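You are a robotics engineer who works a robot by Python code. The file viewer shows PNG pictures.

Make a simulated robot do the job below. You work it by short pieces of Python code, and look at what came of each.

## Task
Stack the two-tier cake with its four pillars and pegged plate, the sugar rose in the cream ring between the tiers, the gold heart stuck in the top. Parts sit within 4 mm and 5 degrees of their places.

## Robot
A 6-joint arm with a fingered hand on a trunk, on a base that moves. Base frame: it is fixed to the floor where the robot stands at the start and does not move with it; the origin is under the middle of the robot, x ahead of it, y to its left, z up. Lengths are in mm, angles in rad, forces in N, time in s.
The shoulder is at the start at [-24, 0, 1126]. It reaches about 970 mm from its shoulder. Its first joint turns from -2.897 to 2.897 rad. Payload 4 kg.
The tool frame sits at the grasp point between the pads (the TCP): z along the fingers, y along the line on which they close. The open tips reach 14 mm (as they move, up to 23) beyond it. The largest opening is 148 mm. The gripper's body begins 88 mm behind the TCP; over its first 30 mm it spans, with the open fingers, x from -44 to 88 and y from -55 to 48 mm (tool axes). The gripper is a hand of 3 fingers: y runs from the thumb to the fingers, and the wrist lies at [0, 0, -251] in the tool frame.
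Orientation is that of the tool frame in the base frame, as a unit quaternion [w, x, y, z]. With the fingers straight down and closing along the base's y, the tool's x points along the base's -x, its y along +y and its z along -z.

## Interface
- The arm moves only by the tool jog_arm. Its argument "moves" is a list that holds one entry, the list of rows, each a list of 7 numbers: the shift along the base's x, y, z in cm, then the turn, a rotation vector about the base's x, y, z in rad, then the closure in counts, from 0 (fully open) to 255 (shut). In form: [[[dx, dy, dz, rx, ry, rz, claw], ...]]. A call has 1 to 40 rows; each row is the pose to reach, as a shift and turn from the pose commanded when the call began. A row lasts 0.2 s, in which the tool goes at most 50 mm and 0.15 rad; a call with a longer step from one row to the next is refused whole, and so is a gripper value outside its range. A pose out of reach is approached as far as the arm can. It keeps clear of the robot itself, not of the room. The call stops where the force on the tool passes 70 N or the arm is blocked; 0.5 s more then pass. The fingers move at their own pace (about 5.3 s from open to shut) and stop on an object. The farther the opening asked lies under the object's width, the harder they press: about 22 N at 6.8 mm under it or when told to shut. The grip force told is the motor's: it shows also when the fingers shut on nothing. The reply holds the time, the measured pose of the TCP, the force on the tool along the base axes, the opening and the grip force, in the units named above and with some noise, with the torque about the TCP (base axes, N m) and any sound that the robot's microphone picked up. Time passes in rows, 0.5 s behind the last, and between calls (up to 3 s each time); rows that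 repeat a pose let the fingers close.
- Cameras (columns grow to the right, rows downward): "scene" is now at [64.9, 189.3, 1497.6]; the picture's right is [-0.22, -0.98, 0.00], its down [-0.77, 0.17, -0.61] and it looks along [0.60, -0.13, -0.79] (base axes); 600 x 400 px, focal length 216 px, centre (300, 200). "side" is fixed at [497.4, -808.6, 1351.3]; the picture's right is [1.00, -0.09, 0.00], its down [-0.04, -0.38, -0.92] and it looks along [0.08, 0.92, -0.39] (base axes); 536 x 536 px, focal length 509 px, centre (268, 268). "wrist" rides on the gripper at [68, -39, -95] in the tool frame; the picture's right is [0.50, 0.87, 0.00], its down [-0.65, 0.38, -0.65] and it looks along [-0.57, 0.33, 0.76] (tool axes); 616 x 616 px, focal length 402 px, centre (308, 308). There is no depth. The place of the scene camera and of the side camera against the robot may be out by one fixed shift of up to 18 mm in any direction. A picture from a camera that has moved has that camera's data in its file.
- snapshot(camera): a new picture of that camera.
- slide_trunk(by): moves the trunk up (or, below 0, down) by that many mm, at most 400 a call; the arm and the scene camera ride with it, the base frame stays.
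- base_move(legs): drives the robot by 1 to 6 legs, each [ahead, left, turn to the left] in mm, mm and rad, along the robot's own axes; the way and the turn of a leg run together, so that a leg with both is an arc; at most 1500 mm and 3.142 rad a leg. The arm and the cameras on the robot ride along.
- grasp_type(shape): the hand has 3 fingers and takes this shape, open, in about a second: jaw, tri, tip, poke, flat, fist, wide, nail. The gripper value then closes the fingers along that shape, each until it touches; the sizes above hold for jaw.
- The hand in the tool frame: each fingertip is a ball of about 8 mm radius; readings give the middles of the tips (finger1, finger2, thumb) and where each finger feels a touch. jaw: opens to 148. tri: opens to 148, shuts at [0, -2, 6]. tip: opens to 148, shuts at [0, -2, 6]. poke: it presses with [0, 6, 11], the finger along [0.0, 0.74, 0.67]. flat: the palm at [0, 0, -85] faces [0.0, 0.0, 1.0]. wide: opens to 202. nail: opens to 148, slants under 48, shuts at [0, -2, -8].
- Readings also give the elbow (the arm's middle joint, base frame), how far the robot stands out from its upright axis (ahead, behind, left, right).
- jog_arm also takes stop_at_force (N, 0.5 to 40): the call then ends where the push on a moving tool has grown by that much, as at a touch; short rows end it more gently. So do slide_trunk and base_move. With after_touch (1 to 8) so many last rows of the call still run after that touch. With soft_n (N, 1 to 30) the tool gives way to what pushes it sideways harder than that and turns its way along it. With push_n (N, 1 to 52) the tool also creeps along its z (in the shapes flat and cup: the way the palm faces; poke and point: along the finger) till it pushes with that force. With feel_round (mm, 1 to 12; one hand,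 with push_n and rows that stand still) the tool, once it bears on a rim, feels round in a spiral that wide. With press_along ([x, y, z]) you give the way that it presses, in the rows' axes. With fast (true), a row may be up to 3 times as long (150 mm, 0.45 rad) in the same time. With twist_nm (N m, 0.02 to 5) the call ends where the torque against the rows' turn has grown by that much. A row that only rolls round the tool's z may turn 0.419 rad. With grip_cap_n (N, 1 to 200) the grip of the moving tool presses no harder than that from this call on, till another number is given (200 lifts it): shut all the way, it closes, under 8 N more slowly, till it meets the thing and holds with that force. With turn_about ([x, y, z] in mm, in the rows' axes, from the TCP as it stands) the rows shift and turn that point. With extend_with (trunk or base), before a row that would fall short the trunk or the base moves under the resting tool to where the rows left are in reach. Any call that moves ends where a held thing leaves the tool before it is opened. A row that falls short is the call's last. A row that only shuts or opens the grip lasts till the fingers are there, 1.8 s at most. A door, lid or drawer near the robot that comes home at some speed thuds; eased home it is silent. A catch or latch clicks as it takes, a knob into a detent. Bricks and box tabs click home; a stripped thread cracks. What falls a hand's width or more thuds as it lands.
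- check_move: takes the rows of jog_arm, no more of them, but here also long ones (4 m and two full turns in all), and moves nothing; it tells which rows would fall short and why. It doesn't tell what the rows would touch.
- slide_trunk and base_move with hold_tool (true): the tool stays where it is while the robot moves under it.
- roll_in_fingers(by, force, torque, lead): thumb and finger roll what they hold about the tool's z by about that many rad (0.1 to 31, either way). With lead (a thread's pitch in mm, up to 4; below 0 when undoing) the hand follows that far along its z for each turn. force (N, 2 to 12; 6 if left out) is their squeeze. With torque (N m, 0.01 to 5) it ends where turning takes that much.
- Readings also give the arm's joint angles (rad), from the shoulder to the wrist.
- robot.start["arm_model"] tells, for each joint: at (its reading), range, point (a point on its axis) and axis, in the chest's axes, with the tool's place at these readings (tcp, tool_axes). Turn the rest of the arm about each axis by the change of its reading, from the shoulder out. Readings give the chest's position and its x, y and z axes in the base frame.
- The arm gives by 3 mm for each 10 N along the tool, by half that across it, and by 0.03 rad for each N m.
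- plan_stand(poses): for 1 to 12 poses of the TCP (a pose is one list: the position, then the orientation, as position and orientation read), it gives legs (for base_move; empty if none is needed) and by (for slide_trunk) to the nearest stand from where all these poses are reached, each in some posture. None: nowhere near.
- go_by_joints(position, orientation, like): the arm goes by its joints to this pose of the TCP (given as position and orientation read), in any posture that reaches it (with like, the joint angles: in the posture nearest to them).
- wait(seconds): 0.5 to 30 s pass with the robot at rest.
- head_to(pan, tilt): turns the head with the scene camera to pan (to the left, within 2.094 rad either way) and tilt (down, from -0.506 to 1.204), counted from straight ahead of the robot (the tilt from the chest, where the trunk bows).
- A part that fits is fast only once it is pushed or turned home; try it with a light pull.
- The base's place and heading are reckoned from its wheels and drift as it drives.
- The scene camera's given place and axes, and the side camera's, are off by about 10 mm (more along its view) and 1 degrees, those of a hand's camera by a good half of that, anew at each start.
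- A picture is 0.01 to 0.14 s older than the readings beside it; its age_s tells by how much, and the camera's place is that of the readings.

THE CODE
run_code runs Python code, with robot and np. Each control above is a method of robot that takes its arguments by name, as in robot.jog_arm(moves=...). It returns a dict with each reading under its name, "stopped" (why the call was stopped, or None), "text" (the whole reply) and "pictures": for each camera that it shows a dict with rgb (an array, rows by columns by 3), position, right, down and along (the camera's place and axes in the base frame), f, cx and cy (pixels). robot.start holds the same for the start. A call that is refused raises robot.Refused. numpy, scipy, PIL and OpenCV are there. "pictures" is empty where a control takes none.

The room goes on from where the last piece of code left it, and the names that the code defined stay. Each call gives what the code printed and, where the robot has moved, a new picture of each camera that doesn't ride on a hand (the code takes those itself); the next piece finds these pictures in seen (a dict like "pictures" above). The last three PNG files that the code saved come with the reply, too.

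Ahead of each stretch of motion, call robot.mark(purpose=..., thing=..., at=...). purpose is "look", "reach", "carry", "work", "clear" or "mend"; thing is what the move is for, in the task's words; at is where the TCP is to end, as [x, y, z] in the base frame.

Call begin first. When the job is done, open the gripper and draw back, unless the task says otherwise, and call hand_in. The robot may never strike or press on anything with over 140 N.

Request:
begin()

```text
The code runs in /workdir/runs/start0.
clock: 0.0
position: [348.1, -219.3, 1176.3]
orientation: [-0.001, 0.001, 1.0, 0.0]
wrist_force: [0.7, 1.1, -0.6]
wrist_torque: [-0.02, 0.01, -0.02]
width: 147.7
gripper_force: 0.1
shape: jaw
fingertips: [[71.6, 41.5, 6.2], [-71.1, 40.8, 5.6], [-0.4, -81.9, 5.6]]
joint angles: [0.588, 0.028, 0.0, 1.728, 0.077, 1.276, -2.178]
elbow: [64.6, -27.9, 1491.2]
trunk travel left (down, up): [-276.0, 41.0]
robot x, y, heading: [-2.0, -1.7, 0.004]
stands out: [430.0, 277.0, 348.0, 310.0]
chest position: [-53.8, -0.6, 1130.3]
chest axes: [[0.9913, 0.0, -0.1313], [0.0, 1.0, 0.0], [0.1313, 0.0, 0.9913]]
head pan, tilt: [-0.22, 0.915]
at 0 s; pictures: scene, side
```

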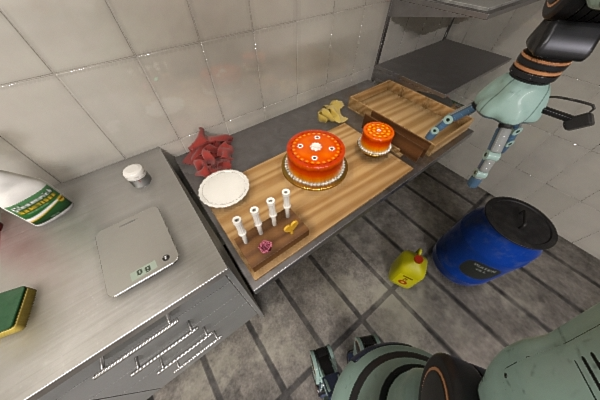

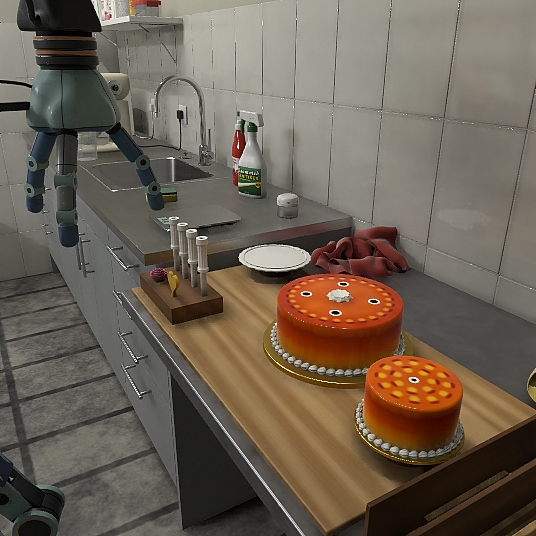

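```python
from PIL import Image
import json
print({k:v for k,v in robot.start.items() if k not in('pictures','text')})
P=robot.start['pictures']
for k,p in P.items():
    print(k,{a:b for a,b in p.items() if a!='rgb'})
def crop(p,box,s,name):
    im=Image.fromarray(p['rgb']).crop(box); im=im.resize((im.width*s,im.height*s),Image.LANCZOS); im.save(name)
crop(P['scene'],(180,100,420,290),5,'a.png')
crop(P['side'],(130,200,330,340),6,'b.png')
crop(P['side'],(250,250,490,480),5,'c.png')
```

```text
{'stopped': None, 'clock': 0.0, 'position': [348.1, -219.3, 1176.3], 'orientation': [-0.001, 0.001, 1.0, 0.0], 'wrist_force': [0.7, 1.1, -0.6], 'wrist_torque': [-0.02, 0.01, -0.02], 'width': 147.7, 'gripper_force': 0.1, 'shape': 'jaw', 'fingertips': [[71.6, 41.5, 6.2], [-71.1, 40.8, 5.6], [-0.4, -81.9, 5.6]], 'joint angles': [0.588, 0.028, 0.0, 1.728, 0.077, 1.276, -2.178], 'elbow': [64.6, -27.9, 1491.2], 'trunk travel left (down, up)': [-276.0, 41.0], 'robot x, y, heading': [-2.0, -1.7, 0.004], 'stands out': [430.0, 277.0, 348.0, 310.0], 'chest position': [-53.8, -0.6, 1130.3], 'chest axes': [[0.9913, 0.0, -0.1313], [0.0, 1.0, 0.0], [0.1313, 0.0, 0.9913]], 'head pan, tilt': [-0.22, 0.915], 'arm_model': {'at': [0.5887, 0.02775, 0.0, 1.7284, 0.07679, 1.27584, -2.17817], 'range': [[-2.86234, 2.86234], [-1.46608, 2.05949], [0.0, 0.0], [0.03491, 2.56563], [-2.86234, 2.86234], [-2.00713, 2.00713], [-3.00197, 3.00197]], 'point': [[30.0, 0.0, -167.5], [30.0, 0.0, 0.0], [32.6, -1.7, 112.3], [70.3, -26.9, 373.2], [166.5, -91.1, 390.2], [358.6, -219.4, 346.9], [367.8, -219.4, 277.5]], 'axis': [[0.0, 0.0, -1.0], [0.5553, 0.8316, 0.0], [0.0, 0.0, 0.0], [0.5553, 0.8316, 0.0], [0.8174, -0.5458, -0.1843], [0.5655, 0.8213, 0.0754], [0.1321, 0.0, -0.9912]], 'slides': [False, False, False, False,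 False, False, False], 'tcp': [391.7, -219.4, 98.4], 'tool_axes': [[-0.9912, -0.0003, -0.1321], [-0.0003, 1.0, 0.0], [0.1321, 0.0, -0.9912]]}}
scene {'position': array([  64.9,  189.3, 1497.6]), 'right': array([-0.2179, -0.976 ,  0.    ]), 'down': array([-0.7735,  0.1727, -0.6098]), 'along': array([ 0.5952, -0.1329, -0.7925]), 'f': 216.1, 'cx': 300.0, 'cy': 200.0, 'age_s': 0.013}
wrist {'position': array([ 279.3, -259.8, 1270.2]), 'right': array([-5.007e-01,  8.656e-01,  2.000e-04]), 'down': array([0.6547, 0.3786, 0.6542]), 'along': array([ 0.5663,  0.3277, -0.7563]), 'f': 401.7, 'cx': 308.0, 'cy': 308.0, 'age_s': 0.025}
side {'position': array([ 497.4, -808.6, 1351.3]), 'right': array([ 0.9958, -0.091 ,  0.    ]), 'down': array([-0.0352, -0.3848, -0.9223]), 'along': array([ 0.0839,  0.9185, -0.3864]), 'f': 509.2, 'cx': 268.0, 'cy': 268.0, 'age_s': 0.034}
at 0 s; pictures: a.png, b.png, c.png
```

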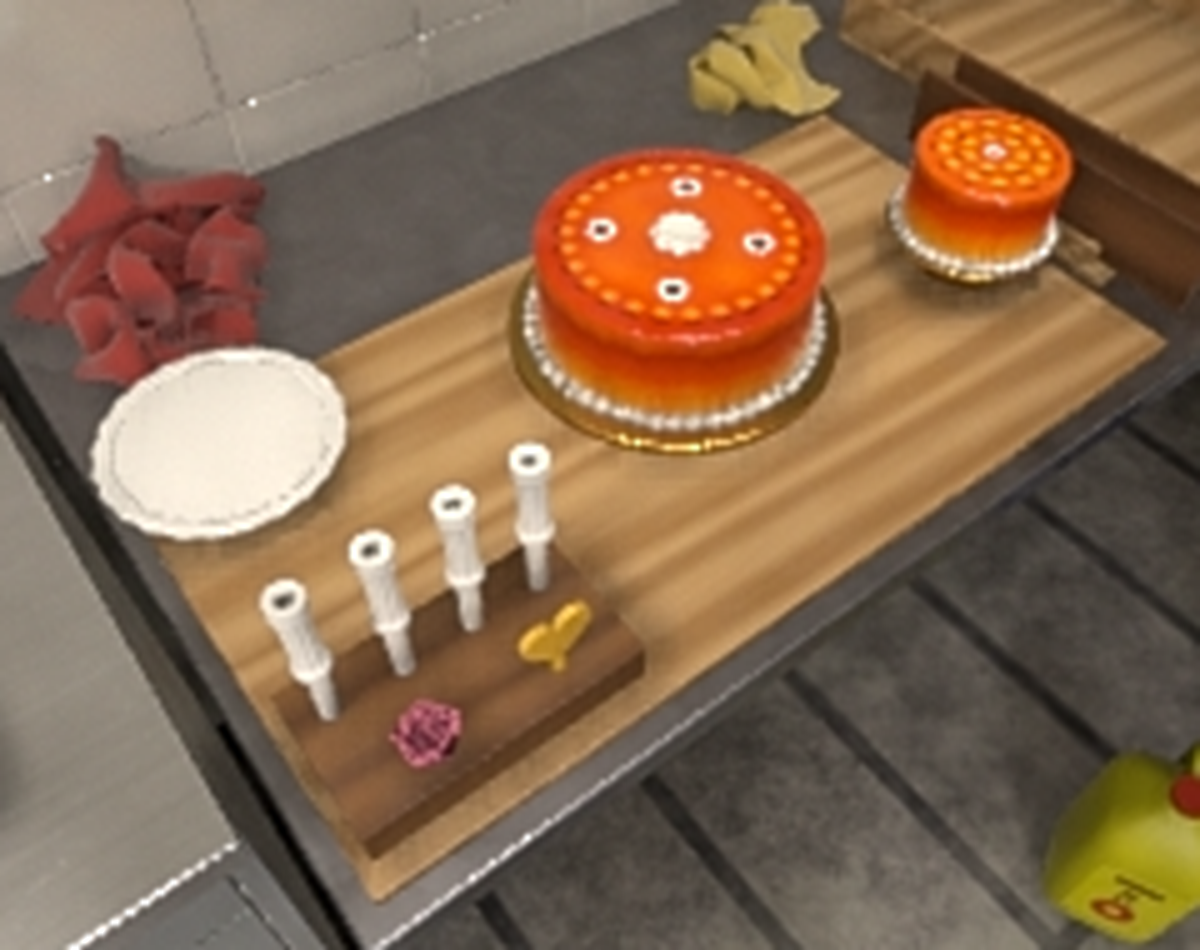

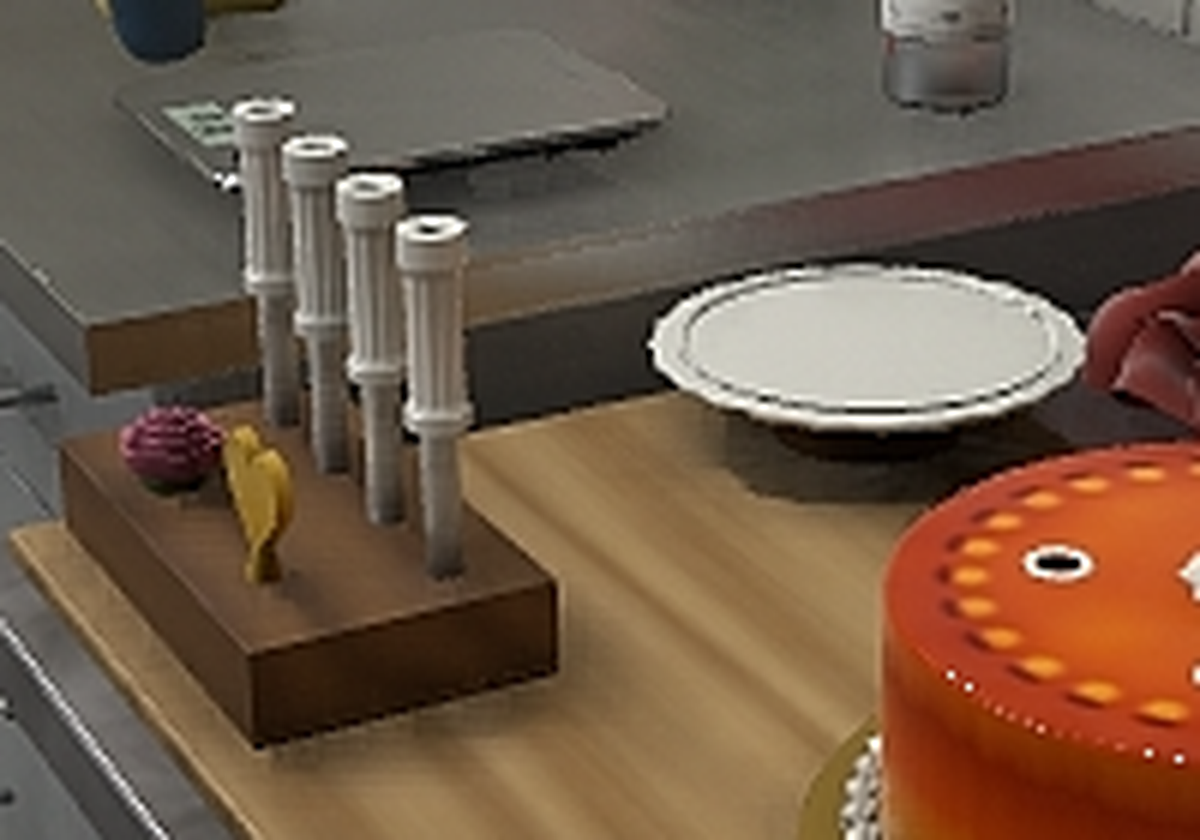

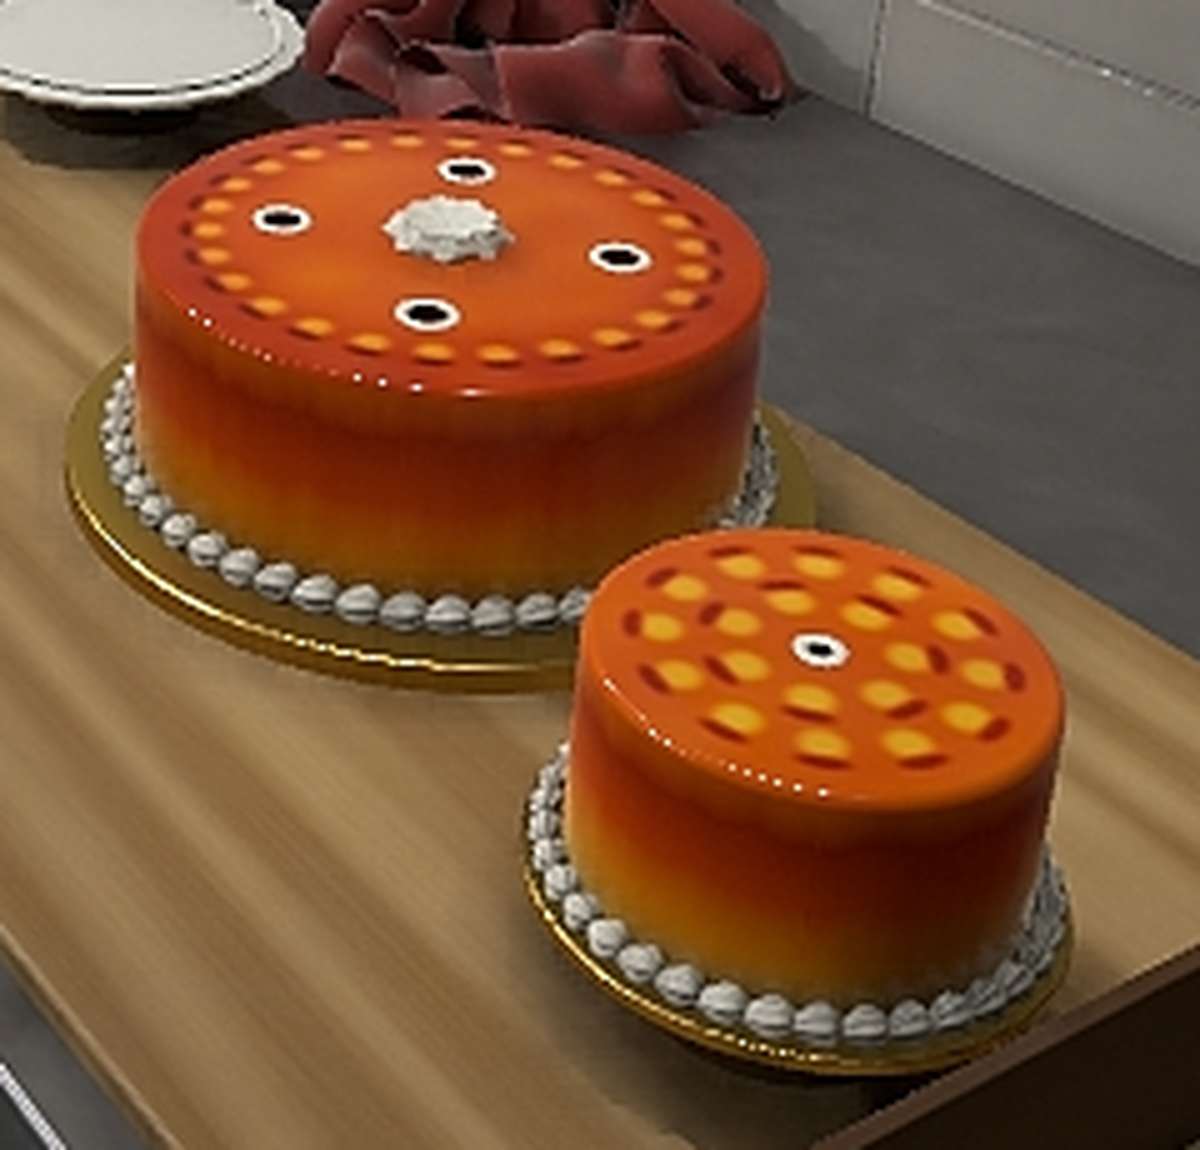

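```python
def ray(p,u,v):
    d=np.array(p['along'])+np.array(p['right'])*(u-p['cx'])/p['f']+np.array(p['down'])*(v-p['cy'])/p['f']
    return np.array(p['position'],float),d/np.linalg.norm(d)
def tri(*obs):
    A=np.zeros((3,3));b=np.zeros(3);R=[]
    for p,u,v in obs:
        o,d=ray(p,u,v);M=np.eye(3)-np.outer(d,d);A+=M;b+=M@o;R.append((o,M))
    x=np.linalg.solve(A,b)
    return x,[float(np.linalg.norm(M@(x-o))) for o,M in R]
def proj(p,X):
    d=np.array(X,float)-np.array(p['position'])
    z=d@np.array(p['along'])
    return np.stack([p['cx']+p['f']*(d@np.array(p['right']))/z,p['cy']+p['f']*(d@np.array(p['down']))/z],-1)
def onz(p,u,v,z):
    o,d=ray(p,u,v);return o+d*(z-o[2])/d[2]
sc,sd=P['scene'],P['side']
A=lambda x,y:(sc,180+x/5,100+y/5)
B=lambda x,y:(sd,130+x/6,200+y/6)
C=lambda x,y:(sd,250+x/5,250+y/5)
pts={'p1':(A(284,599),B(263,109)),'p2':(A(371,550),B(315,147)),'p3':(A(453,503),B(369,185)),'p4':(A(529,460),B(432,229)),
'hA':(A(601,230),C(466,170)),'hB':(A(673,289),C(282,218)),'hC':(A(759,243),C(426,314)),'hD':(A(686,187),C(619,257)),
'cream':(A(680,232),C(447,225)),'top':(A(994,152),C(820,650)),'plate':(A(219,442),B(869,345)),'rose':(A(426,733),B(172,445)),'heartbase':(A(560,668),B(263,580)),
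'rackc':(A(645,650),B(250,655)),'p4b':(A(540,586),B(445,572)),'p1b':(A(328,715),B(282,422)),'boardc':(A(378,897),B(10,535))}
np.set_printoptions(precision=1,suppress=True)
for k,v in pts.items(): print(k,*tri(*v))
Image.fromarray(P['wrist']['rgb']).save('w.png')
```

```text
p1 [ 391.3  282.7 1021.3] [3.1709621749699224, 3.1709621749699624]
p2 [ 413.   236.  1020.9] [3.0144389530033697, 3.0144389530033355]
p3 [ 434.2  188.8 1021.9] [3.0015653950579906, 3.0015653950580052]
p4 [ 456.4  142.3 1021.4] [2.5812191134466724, 2.5812191134467453]
hA [719.   40.9 960.2] [4.914935703552764, 4.9149357035525885]
hB [643.1   3.8 960.3] [3.82413988180933, 3.8241398818092844]
hC [678.7 -73.6 960.6] [3.922454148803219, 3.922454148803242]
hD [755.  -36.9 961.2] [5.15989447173635, 5.159894471736691]
cream [698.4 -16.2 965.2] [4.271125445556238, 4.2711254455564935]
top [ 732.3 -287.8  973.8] [2.9179264306791683, 2.9179264306792634]
plate [623.1 347.3 896.2] [4.942557216475958, 4.942557216475803]
rose [355.5 227.3 911.8] [3.0668165751833345, 3.0668165751832297]
heartbase [391.7 141.7 895.8] [0.7148406852890054, 0.7148406852889164]
rackc [392.2  86.4 895.8] [1.0828192995829804, 1.0828192995830024]
p4b [453.7 142.5 896.1] [1.3019474185963387, 1.301947418596452]
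p1b [389.2 285.4 894.9] [2.6742769098076216, 2.6742769098077406]
boardc [285.7 270.6 858.2] [2.9492452295987874, 2.949245229598665]
at 0 s; pictures: w.png
```

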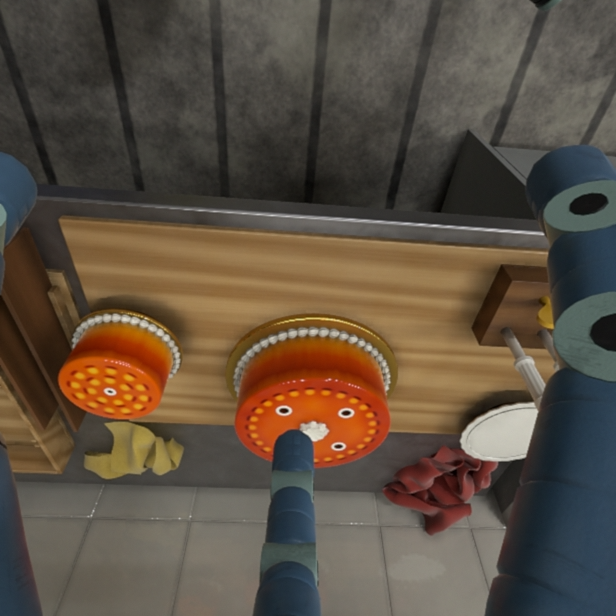

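```python
from scipy.spatial.transform import Rotation as Rot
def Rdown(yaw):  # yaw in deg relative to start orientation
    return Rot.from_euler('z',yaw,degrees=True)*Rot.from_quat([0,1,0,0])
def q(R):
    x=R.as_quat();return [float(x[3]),float(x[0]),float(x[1]),float(x[2])]
for yaw in (0,25,-30):
    poses=[[391,283,1000],[391,283,1100],[355,227,910],[755,-37,1120],[755,-37,1010],[623,347,895],[623,347,1050],[732,-288,930],[698,-16,1230],[698,-16,975]]
    print(yaw,robot.plan_stand(poses=[p+q(Rdown(yaw)) for p in poses]))
crop(P['scene'],(0,0,600,400),2,'a.png')
crop(P['side'],(0,0,536,536),2,'b.png')
crop(P['wrist'],(40,250,600,500),2,'c.png')
```

```text
0 {'stopped': None, 'text': 'legs: [[300.0, -75.0, 0.0], [0.0, 0.0, 0.262]]\nby: 0.0', 'legs': [[300.0, -75.0, 0.0], [0.0, 0.0, 0.262]], 'by': 0.0, 'pictures': {}}
25 {'stopped': None, 'text': 'legs: [[300.0, -75.0, 0.0], [0.0, 0.0, 0.262]]\nby: 0.0', 'legs': [[300.0, -75.0, 0.0], [0.0, 0.0, 0.262]], 'by': 0.0, 'pictures': {}}
-30 {'stopped': None, 'text': 'legs: [[300.0, -75.0, 0.0], [0.0, 0.0, 0.262]]\nby: 0.0', 'legs': [[300.0, -75.0, 0.0], [0.0, 0.0, 0.262]], 'by': 0.0, 'pictures': {}}
at 0 s; pictures: scene, side, a.png, b.png, c.png
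```

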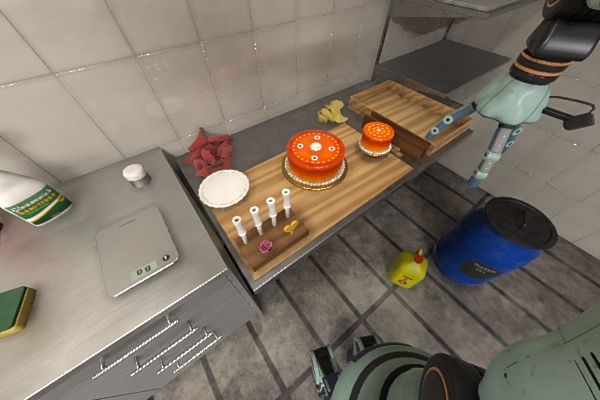

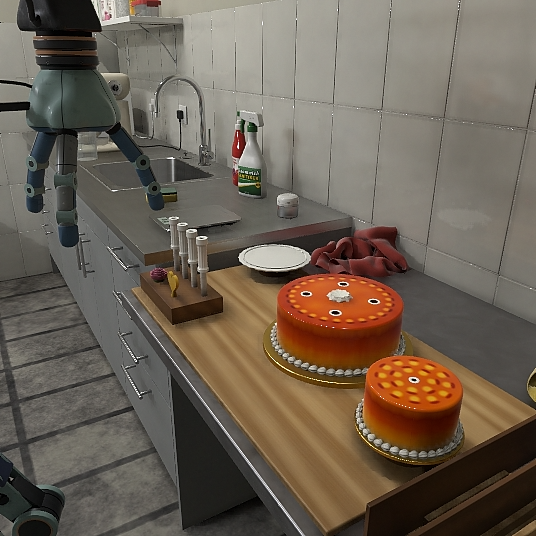

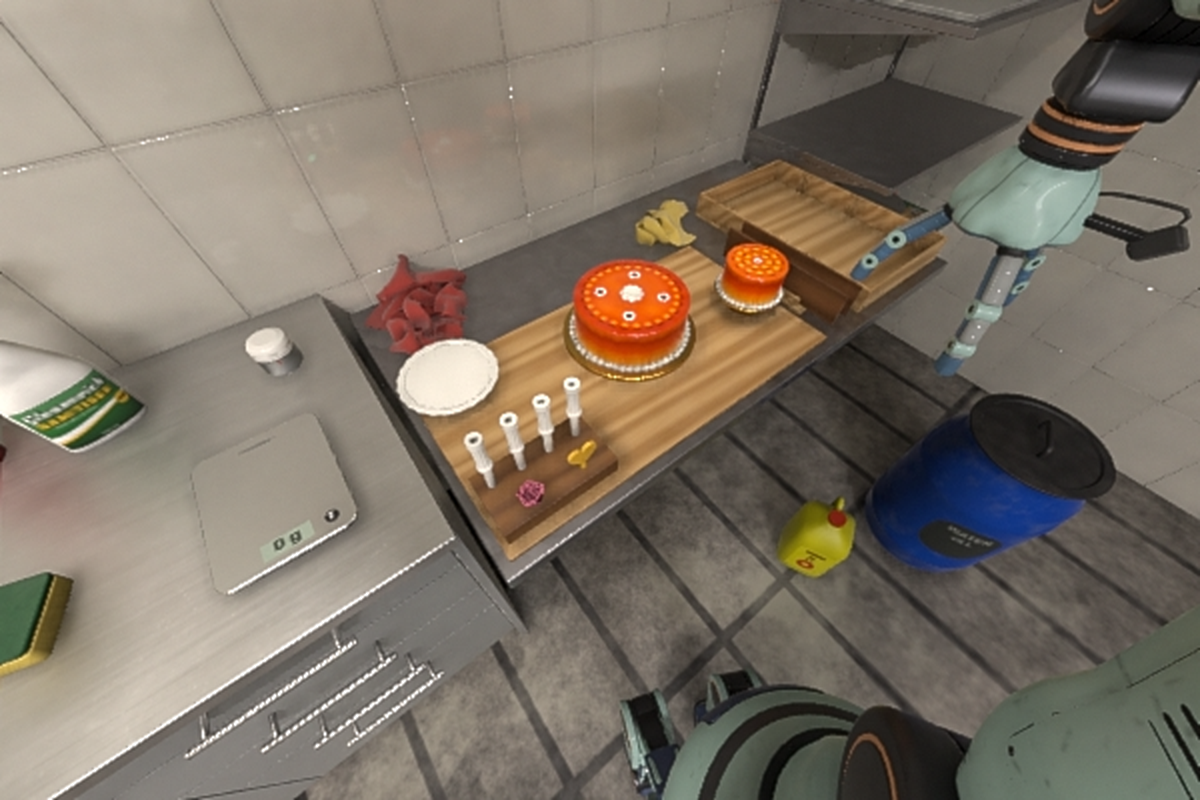

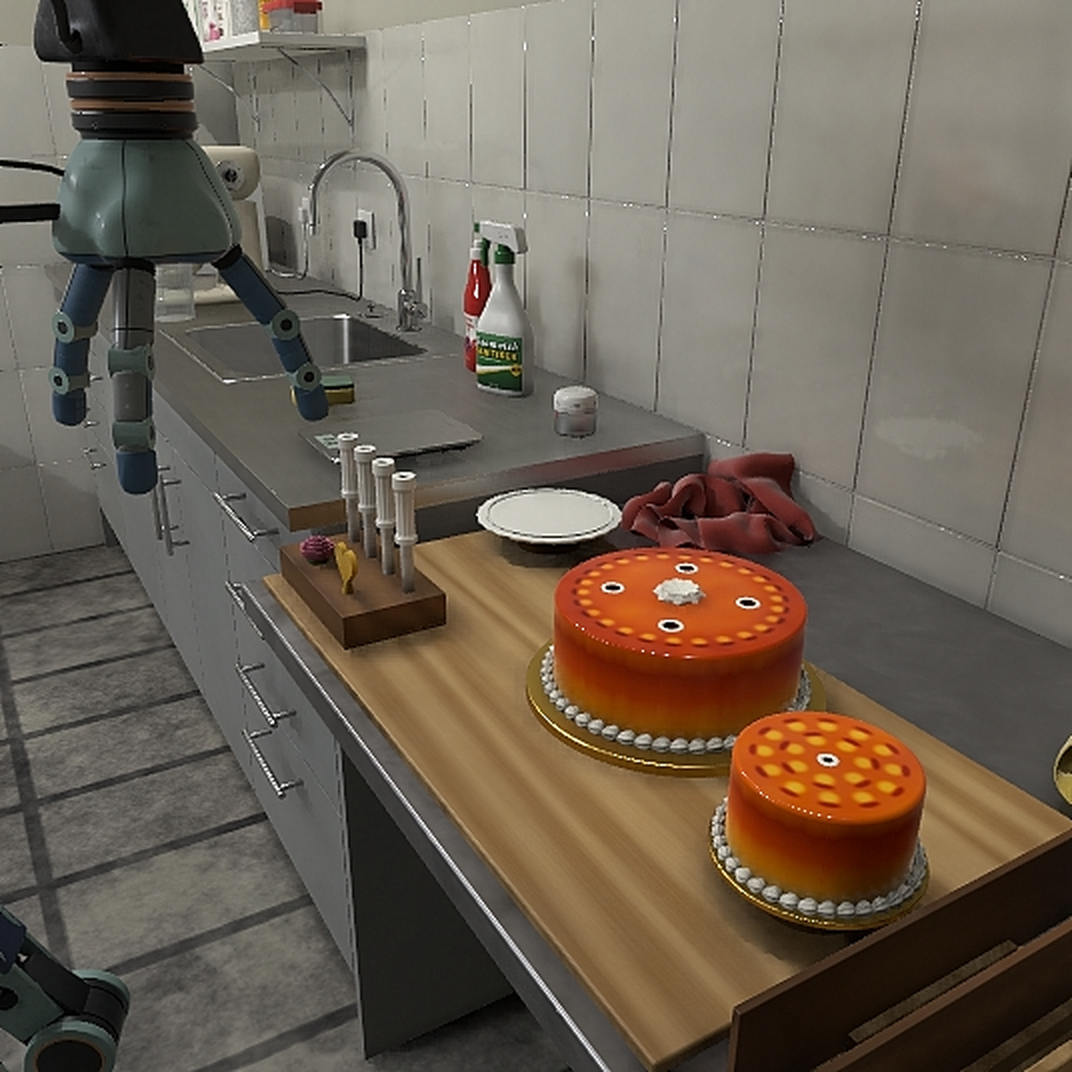

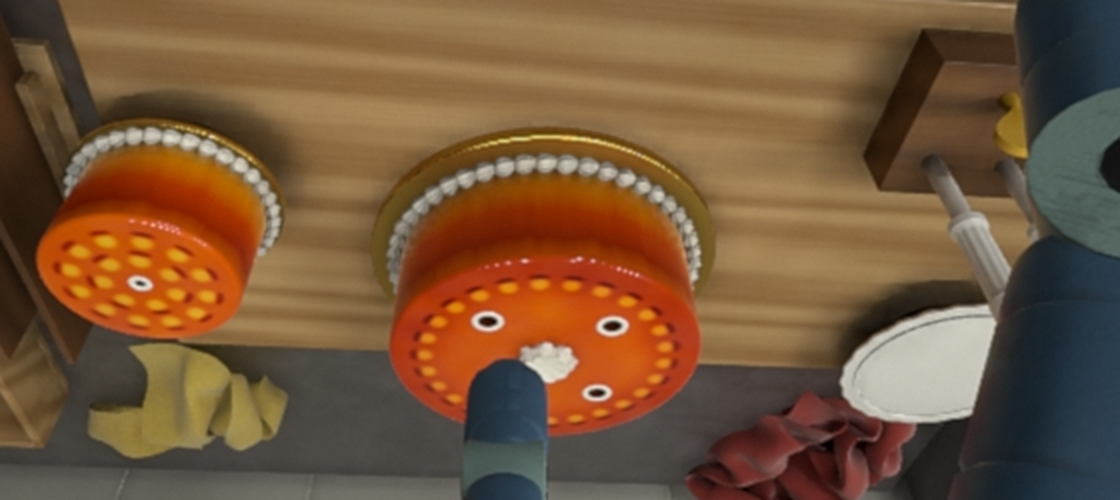

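```python
from scipy.optimize import least_squares
AM=robot.start['arm_model']
def fk(qs,chest_p,chest_ax,pts=False):
    R=np.eye(3);t=np.zeros(3);out=[]
    for i in range(7):
        ax=np.array(AM['axis'][i]);pt=np.array(AM['point'][i])
        out.append(R@pt+t)
        if np.linalg.norm(ax)<.5: continue
        Ri=Rot.from_rotvec(ax/np.linalg.norm(ax)*(qs[i]-AM['at'][i])).as_matrix()
        t=t+R@(pt-Ri@pt);R=R@Ri
    Cm=np.array(chest_ax).T
    p=Cm@(R@np.array(AM['tcp'])+t)+chest_p
    Rt=Cm@R@np.array(AM['tool_axes']).T
    if pts: return [Cm@o+chest_p for o in out]
    return p,Rt
S0=robot.start
print(fk(S0['joint angles'],np.array(S0['chest position']),S0['chest axes']))
idx=[0,1,3,4,5,6];lo=np.array(AM['range'])[idx,0];hi=np.array(AM['range'])[idx,1]
def ik(p,R,cp,ca,q0=None):
    q0=np.array(AM['at'] if q0 is None else q0)
    def f(x):
        qq=np.zeros(7);qq[idx]=x;a,b=fk(qq,cp,ca)
        return np.r_[a-p,300*Rot.from_matrix(b@R.as_matrix().T).as_rotvec()]
    r=least_squares(f,np.clip(q0[idx],lo+1e-3,hi-1e-3),bounds=(lo,hi));return r.x,np.linalg.norm(r.fun)
def chest_at(x,y,h):
    Rz=Rot.from_euler('z',h).as_matrix()
    return Rz@np.array(S0['chest position'])+[x,y,0],(Rz@np.array(S0['chest axes']).T).T
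np.set_printoptions(precision=2,suppress=True)
U=np.array([np.cos(np.radians(25)),np.sin(np.radians(25)),0]);V=np.array([-U[1],U[0],0])
for st in [(200,-100,0.2),(220,-80,0.2),(240,-100,0.3)]:
    cp,ca=chest_at(*st);print(st,np.array([*st[:2],0])@U,np.array([*st[:2],0])@V)
    for p in poses:
        x,e=ik(np.array(p),Rdown(-5),cp,ca);print('  ',p,x,round(e,1))
print('knees',tri((sc,322,358),(sd,50,500)),tri((sc,365,343),(sd,38,522)))
print('table corner',tri((sc,254,291),(sd,122,292)))
print('counter corner',tri((sc,227,269),(sd,145,254)))
for uv in [(254,291),(330,235),(430,162),(472,131)]:
    X=onz(sc,*uv,850);print(X,X@U,X@V)
for uv in [(262,315),(405,286),(465,284)]:
    X=onz(sc,*uv,0);print('floor',X,X@U,X@V)
```

```text
(array([ 347.7, -219.8, 1176.4]), array([[-1., -0.,  0.],
       [-0.,  1.,  0.],
       [-0.,  0., -1.]]))
(200, -100, 0.2) 138.99973123326004 -175.1544310518049
   [391, 283, 1000] [-0.9   0.28  1.97 -0.14  0.81 -0.29] 0.0
   [391, 283, 1100] [-0.92  0.15  1.84 -0.12  1.08 -0.31] 0.0
   [355, 227, 910] [-0.89  0.34  2.25 -0.22  0.48 -0.2 ] 0.0
   [755, -37, 1120] [ 0.09  0.45  1.23  0.01  1.33 -1.37] 0.0
   [755, -37, 1010] [ 0.09  0.54  1.41  0.01  1.06 -1.37] 0.0
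   [623, 347, 895] [-0.6   0.85  1.21 -0.09  0.97 -0.64] 0.0
   [623, 347, 1050] [-0.62  0.68  1.06 -0.08  1.29 -0.65] 0.0
   [732, -288, 930] [ 0.53  0.67  1.46  0.08  0.9  -1.86] 0.0
   [698, -16, 1230] [ 0.03  0.27  1.2   0.    1.53 -1.32] 0.0
   [698, -16, 975] [ 0.03  0.45  1.68  0.01  0.88 -1.32] 0.0
(220, -80, 0.2) 165.57825220880704 -165.48064054588588
   [391, 283, 1000] [-0.92  0.22  2.07 -0.15  0.78 -0.26] 0.0
   [391, 283, 1100] [-0.95  0.08  1.93 -0.12  1.06 -0.28] 0.0
   [355, 227, 910] [-0.92  0.3   2.34 -0.25  0.44 -0.14] 0.0
   [755, -37, 1120] [ 0.12  0.39  1.34  0.02  1.28 -1.41] 0.0
   [755, -37, 1010] [ 0.12  0.48  1.51  0.02  1.02 -1.41] 0.0
   [623, 347, 895] [-0.6   0.78  1.36 -0.09  0.89 -0.63] 0.0
   [623, 347, 1050] [-0.62  0.59  1.23 -0.08  1.21 -0.64] 0.0
   [732, -288, 930] [ 0.57  0.64  1.52  0.09  0.87 -1.91] 0.0
   [698, -16, 1230] [ 0.07  0.2   1.31  0.01  1.5  -1.35] 0.0
   [698, -16, 975] [ 0.06  0.4   1.77  0.01  0.84 -1.36] 0.0
(240, -100, 0.3) 175.25204271472606 -192.05916152143286
   [391, 283, 1000] [-0.89  0.24  2.03 -0.14  0.79 -0.2 ] 0.0
   [391, 283, 1100] [-0.91  0.11  1.89 -0.12  1.06 -0.22] 0.0
   [355, 227, 910] [-0.89  0.31  2.3  -0.24  0.45 -0.08] 0.0
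   [755, -37, 1120] [ 0.18  0.34  1.42  0.03  1.25 -1.37] 0.0
   [755, -37, 1010] [ 0.18  0.44  1.59  0.03  0.98 -1.37] 0.0
   [623, 347, 895] [-0.55  0.78  1.35 -0.09  0.9  -0.58] 0.0
   [623, 347, 1050] [-0.57  0.6   1.22 -0.08  1.21 -0.59] 0.0
   [732, -288, 930] [ 0.65  0.59  1.64  0.11  0.82 -1.9 ] 0.0
   [698, -16, 1230] [ 0.12  0.15  1.38  0.02  1.48 -1.31] 0.0
   [698, -16, 975] [ 0.12  0.37  1.83  0.02  0.81 -1.31] 0.0
knees (array([ 76.09,  98.54, 413.87]), [5.056097122794437, 5.056097122794423]) (array([ 99.09, -58.32, 517.09]), [21.20277665517761, 21.202776655177637])
table corner (array([259.65, 280.38, 846.6 ]), [1.2396255418355497, 1.2396255418354574])
counter corner (array([311.28, 336.75, 917.34]), [1.514540256324833, 1.514540256324869])
[259.84 280.38 850.  ] 353.99331514053114 144.2991028425158
[384.37  14.61 850.  ] 354.5305187027859 -149.20277449848913
[ 632.04 -519.85  850.  ] 353.1259033110025 -738.2601191120661
[ 789.36 -855.96  850.  ] 353.6607550876165 -1109.361223448757
floor [362.39 364.44   0.  ] 482.4563421644396 177.1377473844315
floor [ 327.48 -589.6     0.  ] 47.619075433467955 -672.7590998815566
floor [ 251.33 -990.38    0.  ] -190.77578082788338 -1003.8063473903611
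at 0 s; pictures: none, as the robot has not moved
```

```python
import time
def snap(cam,n=1):
    rs=[robot.snapshot(camera=cam) for _ in range(n)]
    p=dict(rs[-1]['pictures'][cam])
    p['f32']=np.mean([r['pictures'][cam]['rgb'].astype(np.float32) for r in rs],0)
    p['rgb']=p['f32'].round().astype(np.uint8)
    for k in('position','right','down','along'): p[k]=np.mean([r['pictures'][cam][k] for r in rs],0)
    p['r']=[{k:v for k,v in r.items() if k!='pictures'} for r in rs]
    return p
t=time.time();sd0=snap('side',6);print(time.time()-t);print(sd0['r'][-1])
w0=snap('wrist',3);sc0=snap('scene',4)
for r in w0['r']: print(r)
def cropg(p,box,s,name,g=1.0):
    a=(255*(p['f32']/255)**g).clip(0,255).astype(np.uint8)
    im=Image.fromarray(a).crop(box); im.resize((im.width*s,im.height*s),Image.BICUBIC).save(name)
cropg(sd0,(225,235,325,295),12,'a.png',0.6)
cropg(w0,(450,380,550,470),10,'b.png',0.6)
cropg(sd0,(10,90,180,260),6,'c.png',0.7)
```

```text
1.820124864578247
{'stopped': None, 'text': 'taken', 'taken': ''}
{'stopped': None, 'text': 'taken', 'taken': ''}
{'stopped': None, 'text': 'taken', 'taken': ''}
{'stopped': None, 'text': 'taken', 'taken': ''}
at 0 s; pictures: a.png, b.png, c.png
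```

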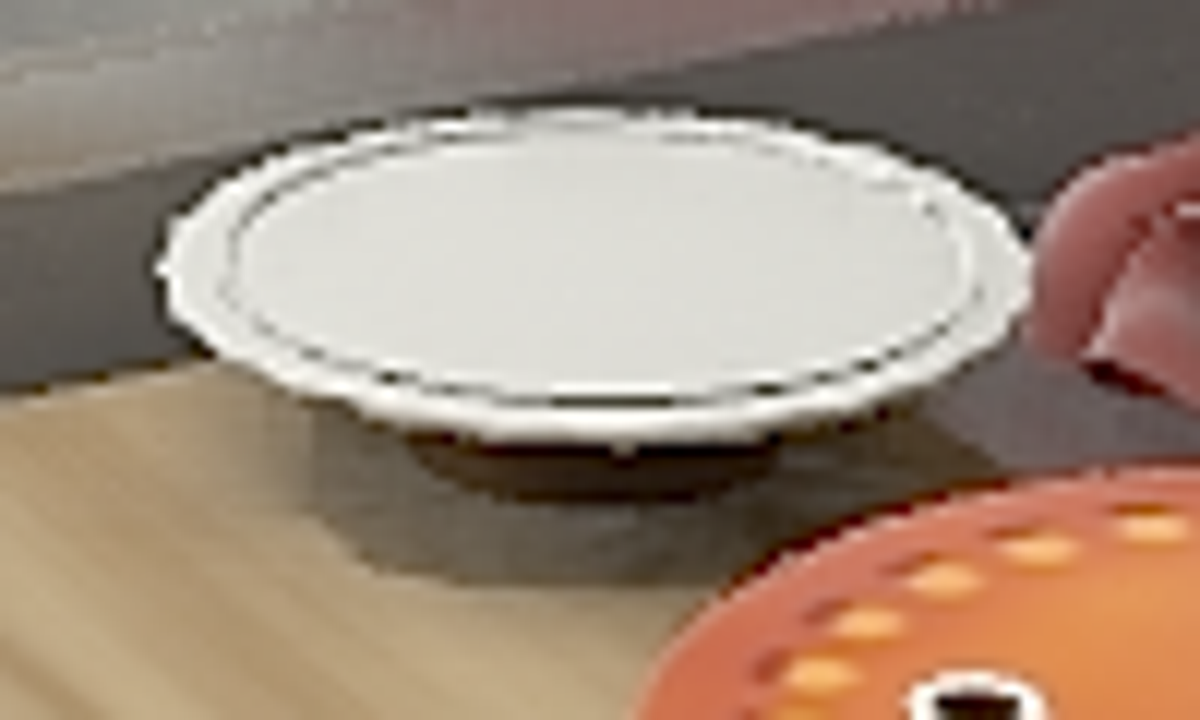

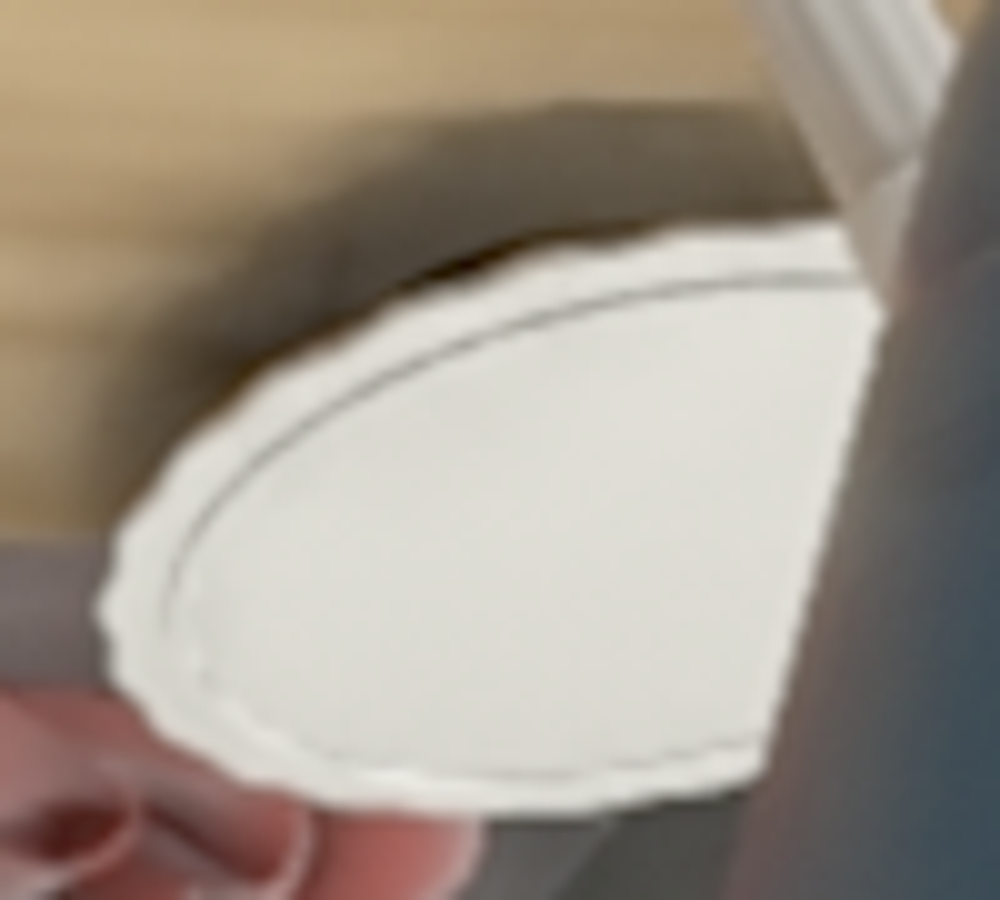

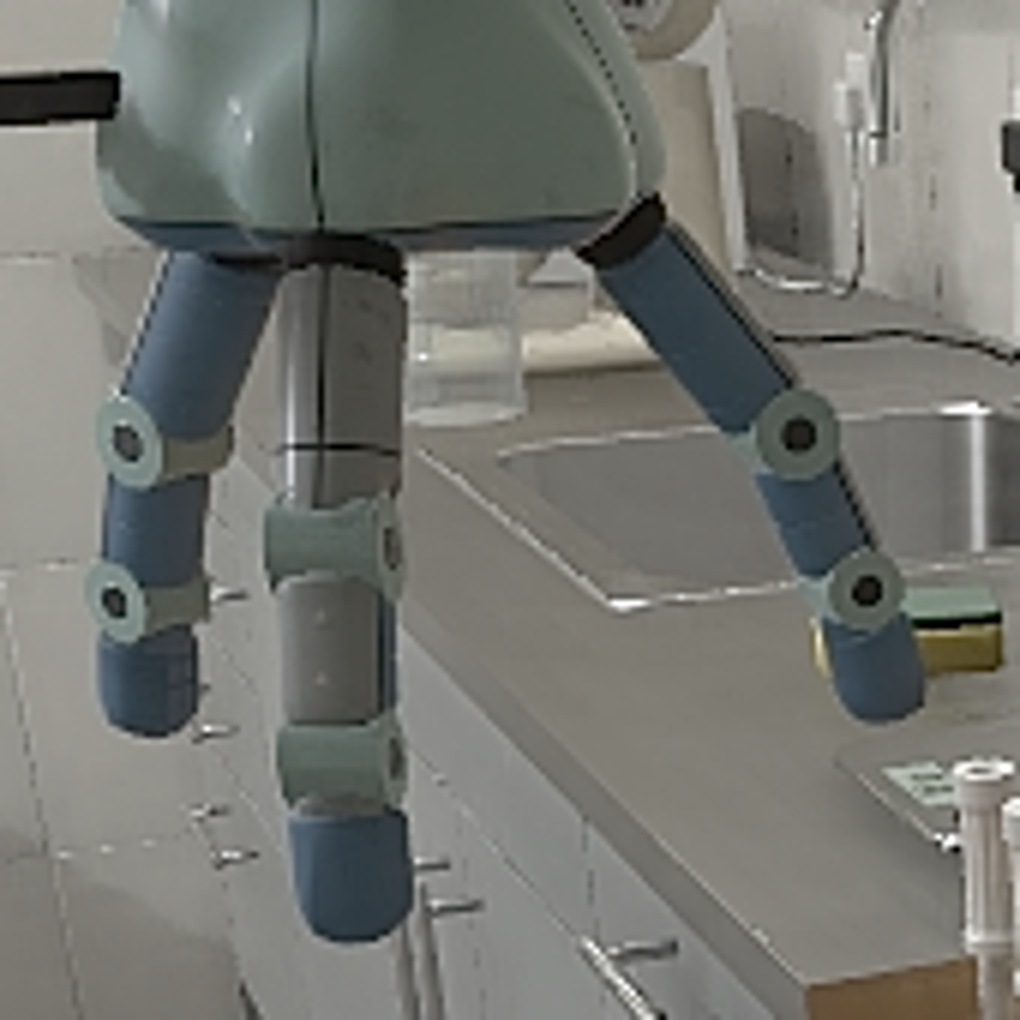

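```python
LOG=[]
def show(r,keys=('clock','stopped','position','orientation','wrist_force','wrist_torque','width','gripper_force','fingertips')):
    LOG.append({k:v for k,v in r.items() if k!='pictures'})
    print(r['text'])
robot.mark(purpose='reach',thing='sugar rose',at=[355,227,912])
r=robot.base_move(legs=[[174,-125,0.432]]);show(r)
w1=snap('wrist',3);sc1=snap('scene',4);sd1=snap('side',4);R1=r
Image.fromarray(w1['rgb']).save('w.png')
```

```text
clock: 2.1
position: [609.9, -141.7, 1177.1]
orientation: [0.0, -0.211, 0.977, 0.0]
wrist_force: [0.4, 0.1, -0.5]
wrist_torque: [0.01, -0.02, 0.0]
width: 147.7
gripper_force: 0.1
shape: jaw
fingertips: [[71.6, 41.5, 6.2], [-71.1, 40.8, 5.6], [-0.4, -81.9, 5.6]]
joint angles: [0.588, 0.028, 0.0, 1.728, 0.077, 1.276, -2.178]
elbow: [271.1, -85.4, 1491.8]
trunk travel left (down, up): [-276.0, 41.0]
robot x, y, heading: [202.0, -80.9, 0.425]
stands out: [430.0, 277.0, 348.0, 311.0]
chest position: [153.8, -107.8, 1130.6]
chest axes: [[0.9025, 0.41, -0.1317], [-0.4136, 0.9105, 0.0003], [0.12, 0.0542, 0.9913]]
head pan, tilt: [-0.22, 0.915]
at 2 s; pictures: scene, side, w.png
```

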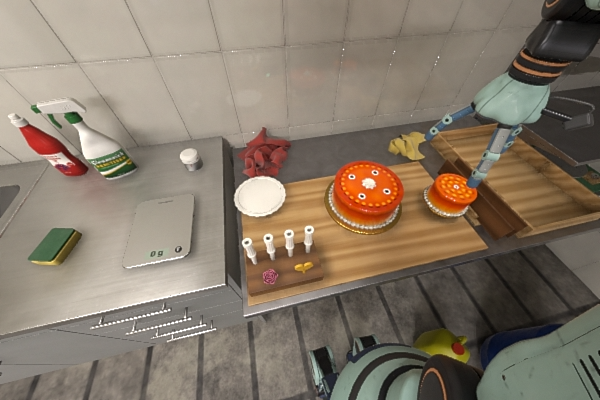

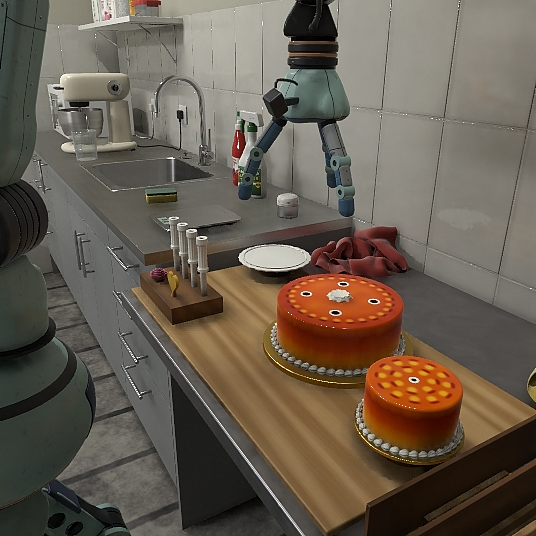

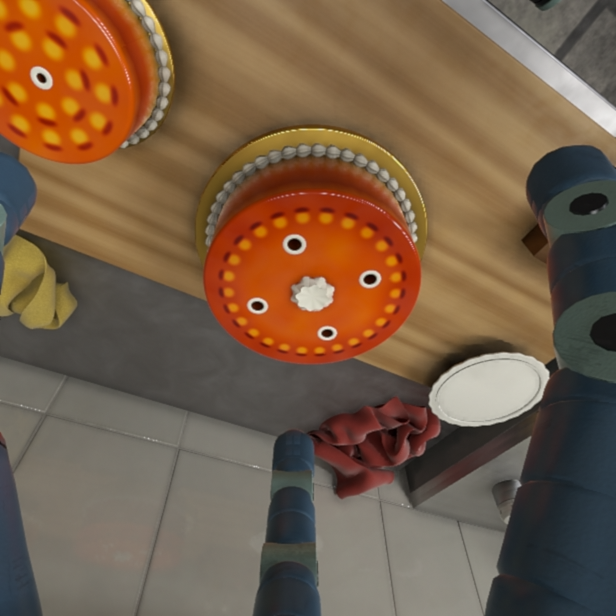

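```python
from scipy.spatial.transform import Slerp
def Rq(o): return Rot.from_quat([o[1],o[2],o[3],o[0]])
class St: pass
S=St();S.p=np.array(R1['position']);S.R=Rq(R1['orientation']);S.c=0
def cnt(w,full=148.): return float(np.clip(255*(1-w/full),0,255))
def plan(wps,v=200.,wv=0.65,rnd=0,hold=0,cfrac=1.0):
    """wps: list of (p,R,c) ; smooth speed profile along the polyline, corners rounded by rnd mm"""
    Ps=[S.p]+[np.array(w[0],float) for w in wps];Rs=[S.R];Cs=[S.c]
    for w in wps:
        Rs.append(w[1] if len(w)>1 and w[1] is not None else Rs[-1]);Cs.append(w[2] if len(w)>2 and w[2] is not None else Cs[-1])
    Ps=np.array(Ps)
    d=[max(np.linalg.norm(Ps[i+1]-Ps[i]),(Rs[i+1]*Rs[i].inv()).magnitude()*v/wv,1e-3) for i in range(len(wps))]
    s=np.r_[0,np.cumsum(d)];L=s[-1]
    n=1
    while True:
        k=np.arange(n);wgt=np.minimum(1,np.minimum(k+.7,n-k-.5)/2.5)
        if L*wgt.max()/wgt.sum()<=v*.2: break
        n+=1
    ss=np.minimum(np.cumsum(wgt)/wgt.sum()*L,L)
    pos=lambda t:np.array([np.interp(t,s,Ps[:,j]) for j in range(3)]).T
    sl=Slerp(s,Rot.concatenate(Rs));rows=[]
    for t in ss:
        h=min(rnd,t,L-t)
        p=pos(np.linspace(t-h,t+h,21)).mean(0)
        rows.append([*((p-S.p)/10),*(sl(t)*S.R.inv()).as_rotvec(),float(np.interp(t,s,Cs))])
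    rows+= [rows[-1]]*hold
    return [[float(x) for x in r] for r in rows],(Ps[-1],Rs[-1],Cs[-1])
def brief(r):
    LOG.append({k:v for k,v in r.items() if k!='pictures'})
    print('\n'.join(l for l in r['text'].split('\n') if not l.startswith(('elbow','trunk travel','stands out','chest axes','head pan','robot x'))))
def go(wps,v=200.,wv=0.65,rnd=0,hold=0,**kw):
    rows,end=plan(wps,v,wv,rnd,hold)
    r=robot.jog_arm(moves=[rows],**kw);brief(r)
    S.p,S.R,S.c=end;S.last=r
    if r['stopped']: print('STOPPED',r['stopped']);S.p=np.array(r['position'])
    print('rows',len(rows),'err',np.array(r['position'])-end[0],np.degrees((Rq(r['orientation'])*end[1].inv()).as_rotvec()))
    return r
def Rt(yaw,tilt=0): return Rot.from_rotvec(-V*np.radians(tilt))*Rdown(yaw)
print(Rt(-65,11).as_matrix())
print([robot.snapshot(camera='wrist')['pictures']['wrist']['position'] for _ in range(3)])
rows,_=plan([([480,45,1140],Rt(-22,5),cnt(100)),([325,213,1080],Rt(-65,11),cnt(60)),([355,227,918],None,None)])
print(robot.check_move(moves=[rows])['text'])
robot.mark(purpose='reach',thing='sugar rose',at=[355,227,918])
r=go([([480,45,1135],Rt(-22,5),cnt(100))])
w2=snap('wrist',3);sc2=snap('scene',2);sd2=snap('side',2);R2=r
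Image.fromarray(w2['rgb']).save('w.png');print(r['pictures'].keys())
```

```text
[[-0.42  0.89  0.17]
 [ 0.91  0.41  0.08]
 [ 0.    0.19 -0.98]]
[array([ 562.2, -206.2, 1270.2]), array([ 562.2, -206.2, 1270.2]), array([ 562.2, -206.2, 1270.2])]
every row is in reach
fingertips at the last pose, as now bent (base frame): [[361.0, 308.0, 919.0], [421.0, 180.0, 919.0], [282.0, 193.0, 896.0]]
clock: 4.4
position: [478.1, 40.8, 1133.7]
orientation: [0.036, 0.189, 0.981, 0.026]
wrist_force: [-0.4, 0.3, -0.2]
wrist_torque: [-0.02, 0.03, -0.02]
width: 99.8
gripper_force: 0.0
shape: jaw
fingertips: [[48.2, 28.0, 5.5], [-48.0, 28.6, 6.3], [-0.3, -58.2, 5.4]]
joint angles: [-0.009, -0.286, 0.0, 2.183, -0.003, 1.025, -0.752]
joints allow a turn about the tool's z of: [3.665, -2.269]
chest position: [153.5, -107.9, 1130.5]
rows 9 err [-1.9 -4.2 -1.3] [ 0.02 -0.09  0.19]
dict_keys([])
at 4 s; pictures: scene, side, w.png
```

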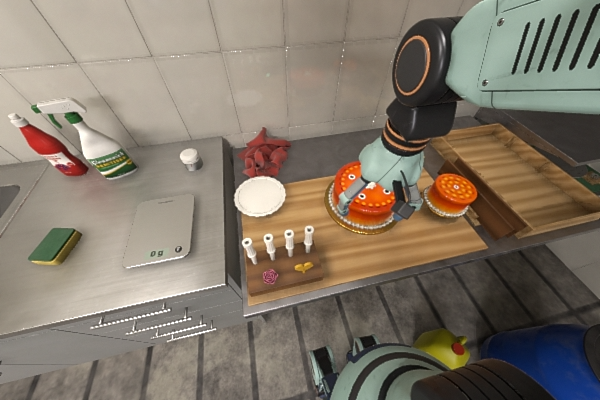

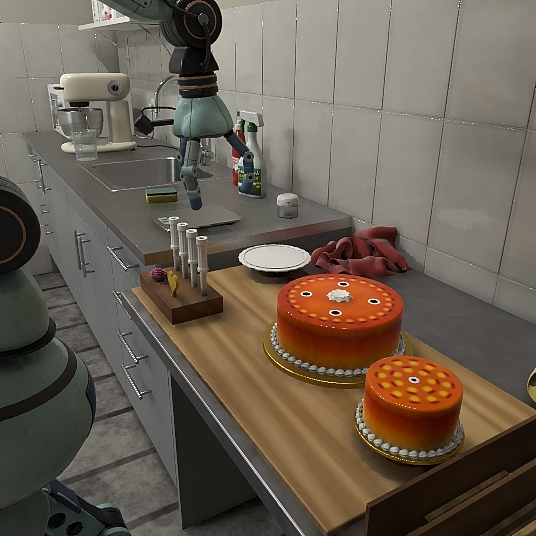

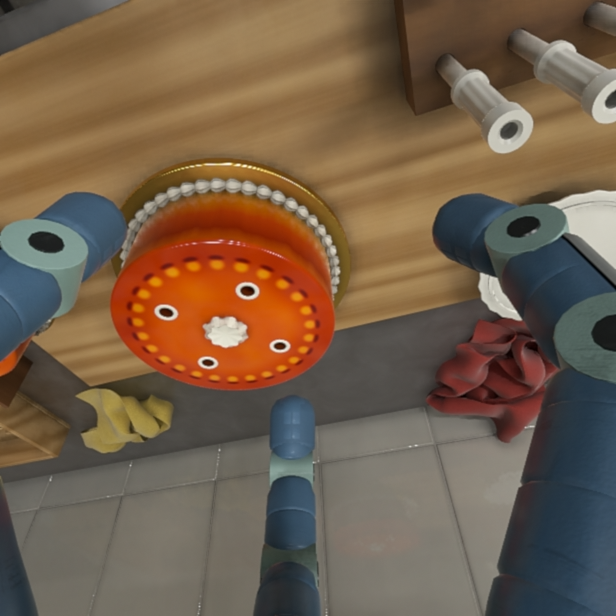

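```python
def camrel(p,r):
    R=Rq(r['orientation']).as_matrix()
    return R.T@(p['position']-np.array(r['position'])),R.T@np.array([p['right'],p['down'],p['along']]).T
np.set_printoptions(precision=3,suppress=True)
for p,r in((w0,S0),(w1,R1),(w2,R2)):
    print(*camrel(p,r));print('fk',fk(r['joint angles'],np.array(r['chest position']),r['chest axes'])[0],r['position'])
S.p=np.array(R2['position'])
r=go([([326,213,1075],Rt(-65,11),cnt(58))])
w3=snap('wrist',3);sc3=snap('scene',2);sd3=snap('side',2);R3=r
print(*camrel(w3,r));print('fk',fk(r['joint angles'],np.array(r['chest position']),r['chest axes'])[0])
Image.fromarray(w3['rgb']).resize((1232,1232),Image.BICUBIC).save('w.png')
```

```text
[ 68.907 -40.638 -93.762] [[ 0.502 -0.653 -0.567]
 [ 0.865  0.38   0.329]
 [ 0.001 -0.656  0.755]]
fk [ 347.677 -219.757 1176.422] [348.1, -219.3, 1176.3]
[ 70.067 -39.066 -93.1  ] [[ 0.502 -0.653 -0.567]
 [ 0.865  0.38   0.329]
 [ 0.    -0.655  0.756]]
fk [ 610.002 -141.303 1176.5  ] [609.9, -141.7, 1177.1]
[ 69.117 -40.287 -93.675] [[ 0.5   -0.655 -0.567]
 [ 0.866  0.379  0.326]
 [ 0.001 -0.654  0.757]]
fk [ 479.026   42.495 1134.039] [478.1, 40.8, 1133.7]
clock: 6.7
position: [325.2, 217.6, 1074.9]
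orientation: [0.054, 0.534, 0.84, 0.08]
wrist_force: [0.5, -0.5, 0.5]
wrist_torque: [-0.03, -0.05, 0.01]
width: 58.7
gripper_force: 0.0
shape: jaw
fingertips: [[32.7, 19.1, 6.2], [-32.2, 18.4, 6.2], [0.3, -37.0, 6.1]]
joint angles: [-0.88, -0.15, 0.0, 2.292, -0.347, 0.822, 1.084]
joints allow a turn about the tool's z of: [1.92, -4.014]
chest position: [153.6, -107.9, 1130.5]
rows 9 err [-0.8  4.6 -0.1] [-0.243 -0.194  0.081]
[ 66.049 -39.634 -92.484] [[ 0.5   -0.655 -0.567]
 [ 0.866  0.377  0.328]
 [-0.001 -0.655  0.756]]
fk [ 326.545  217.484 1075.221]
at 7 s; pictures: scene, side, w.png
```

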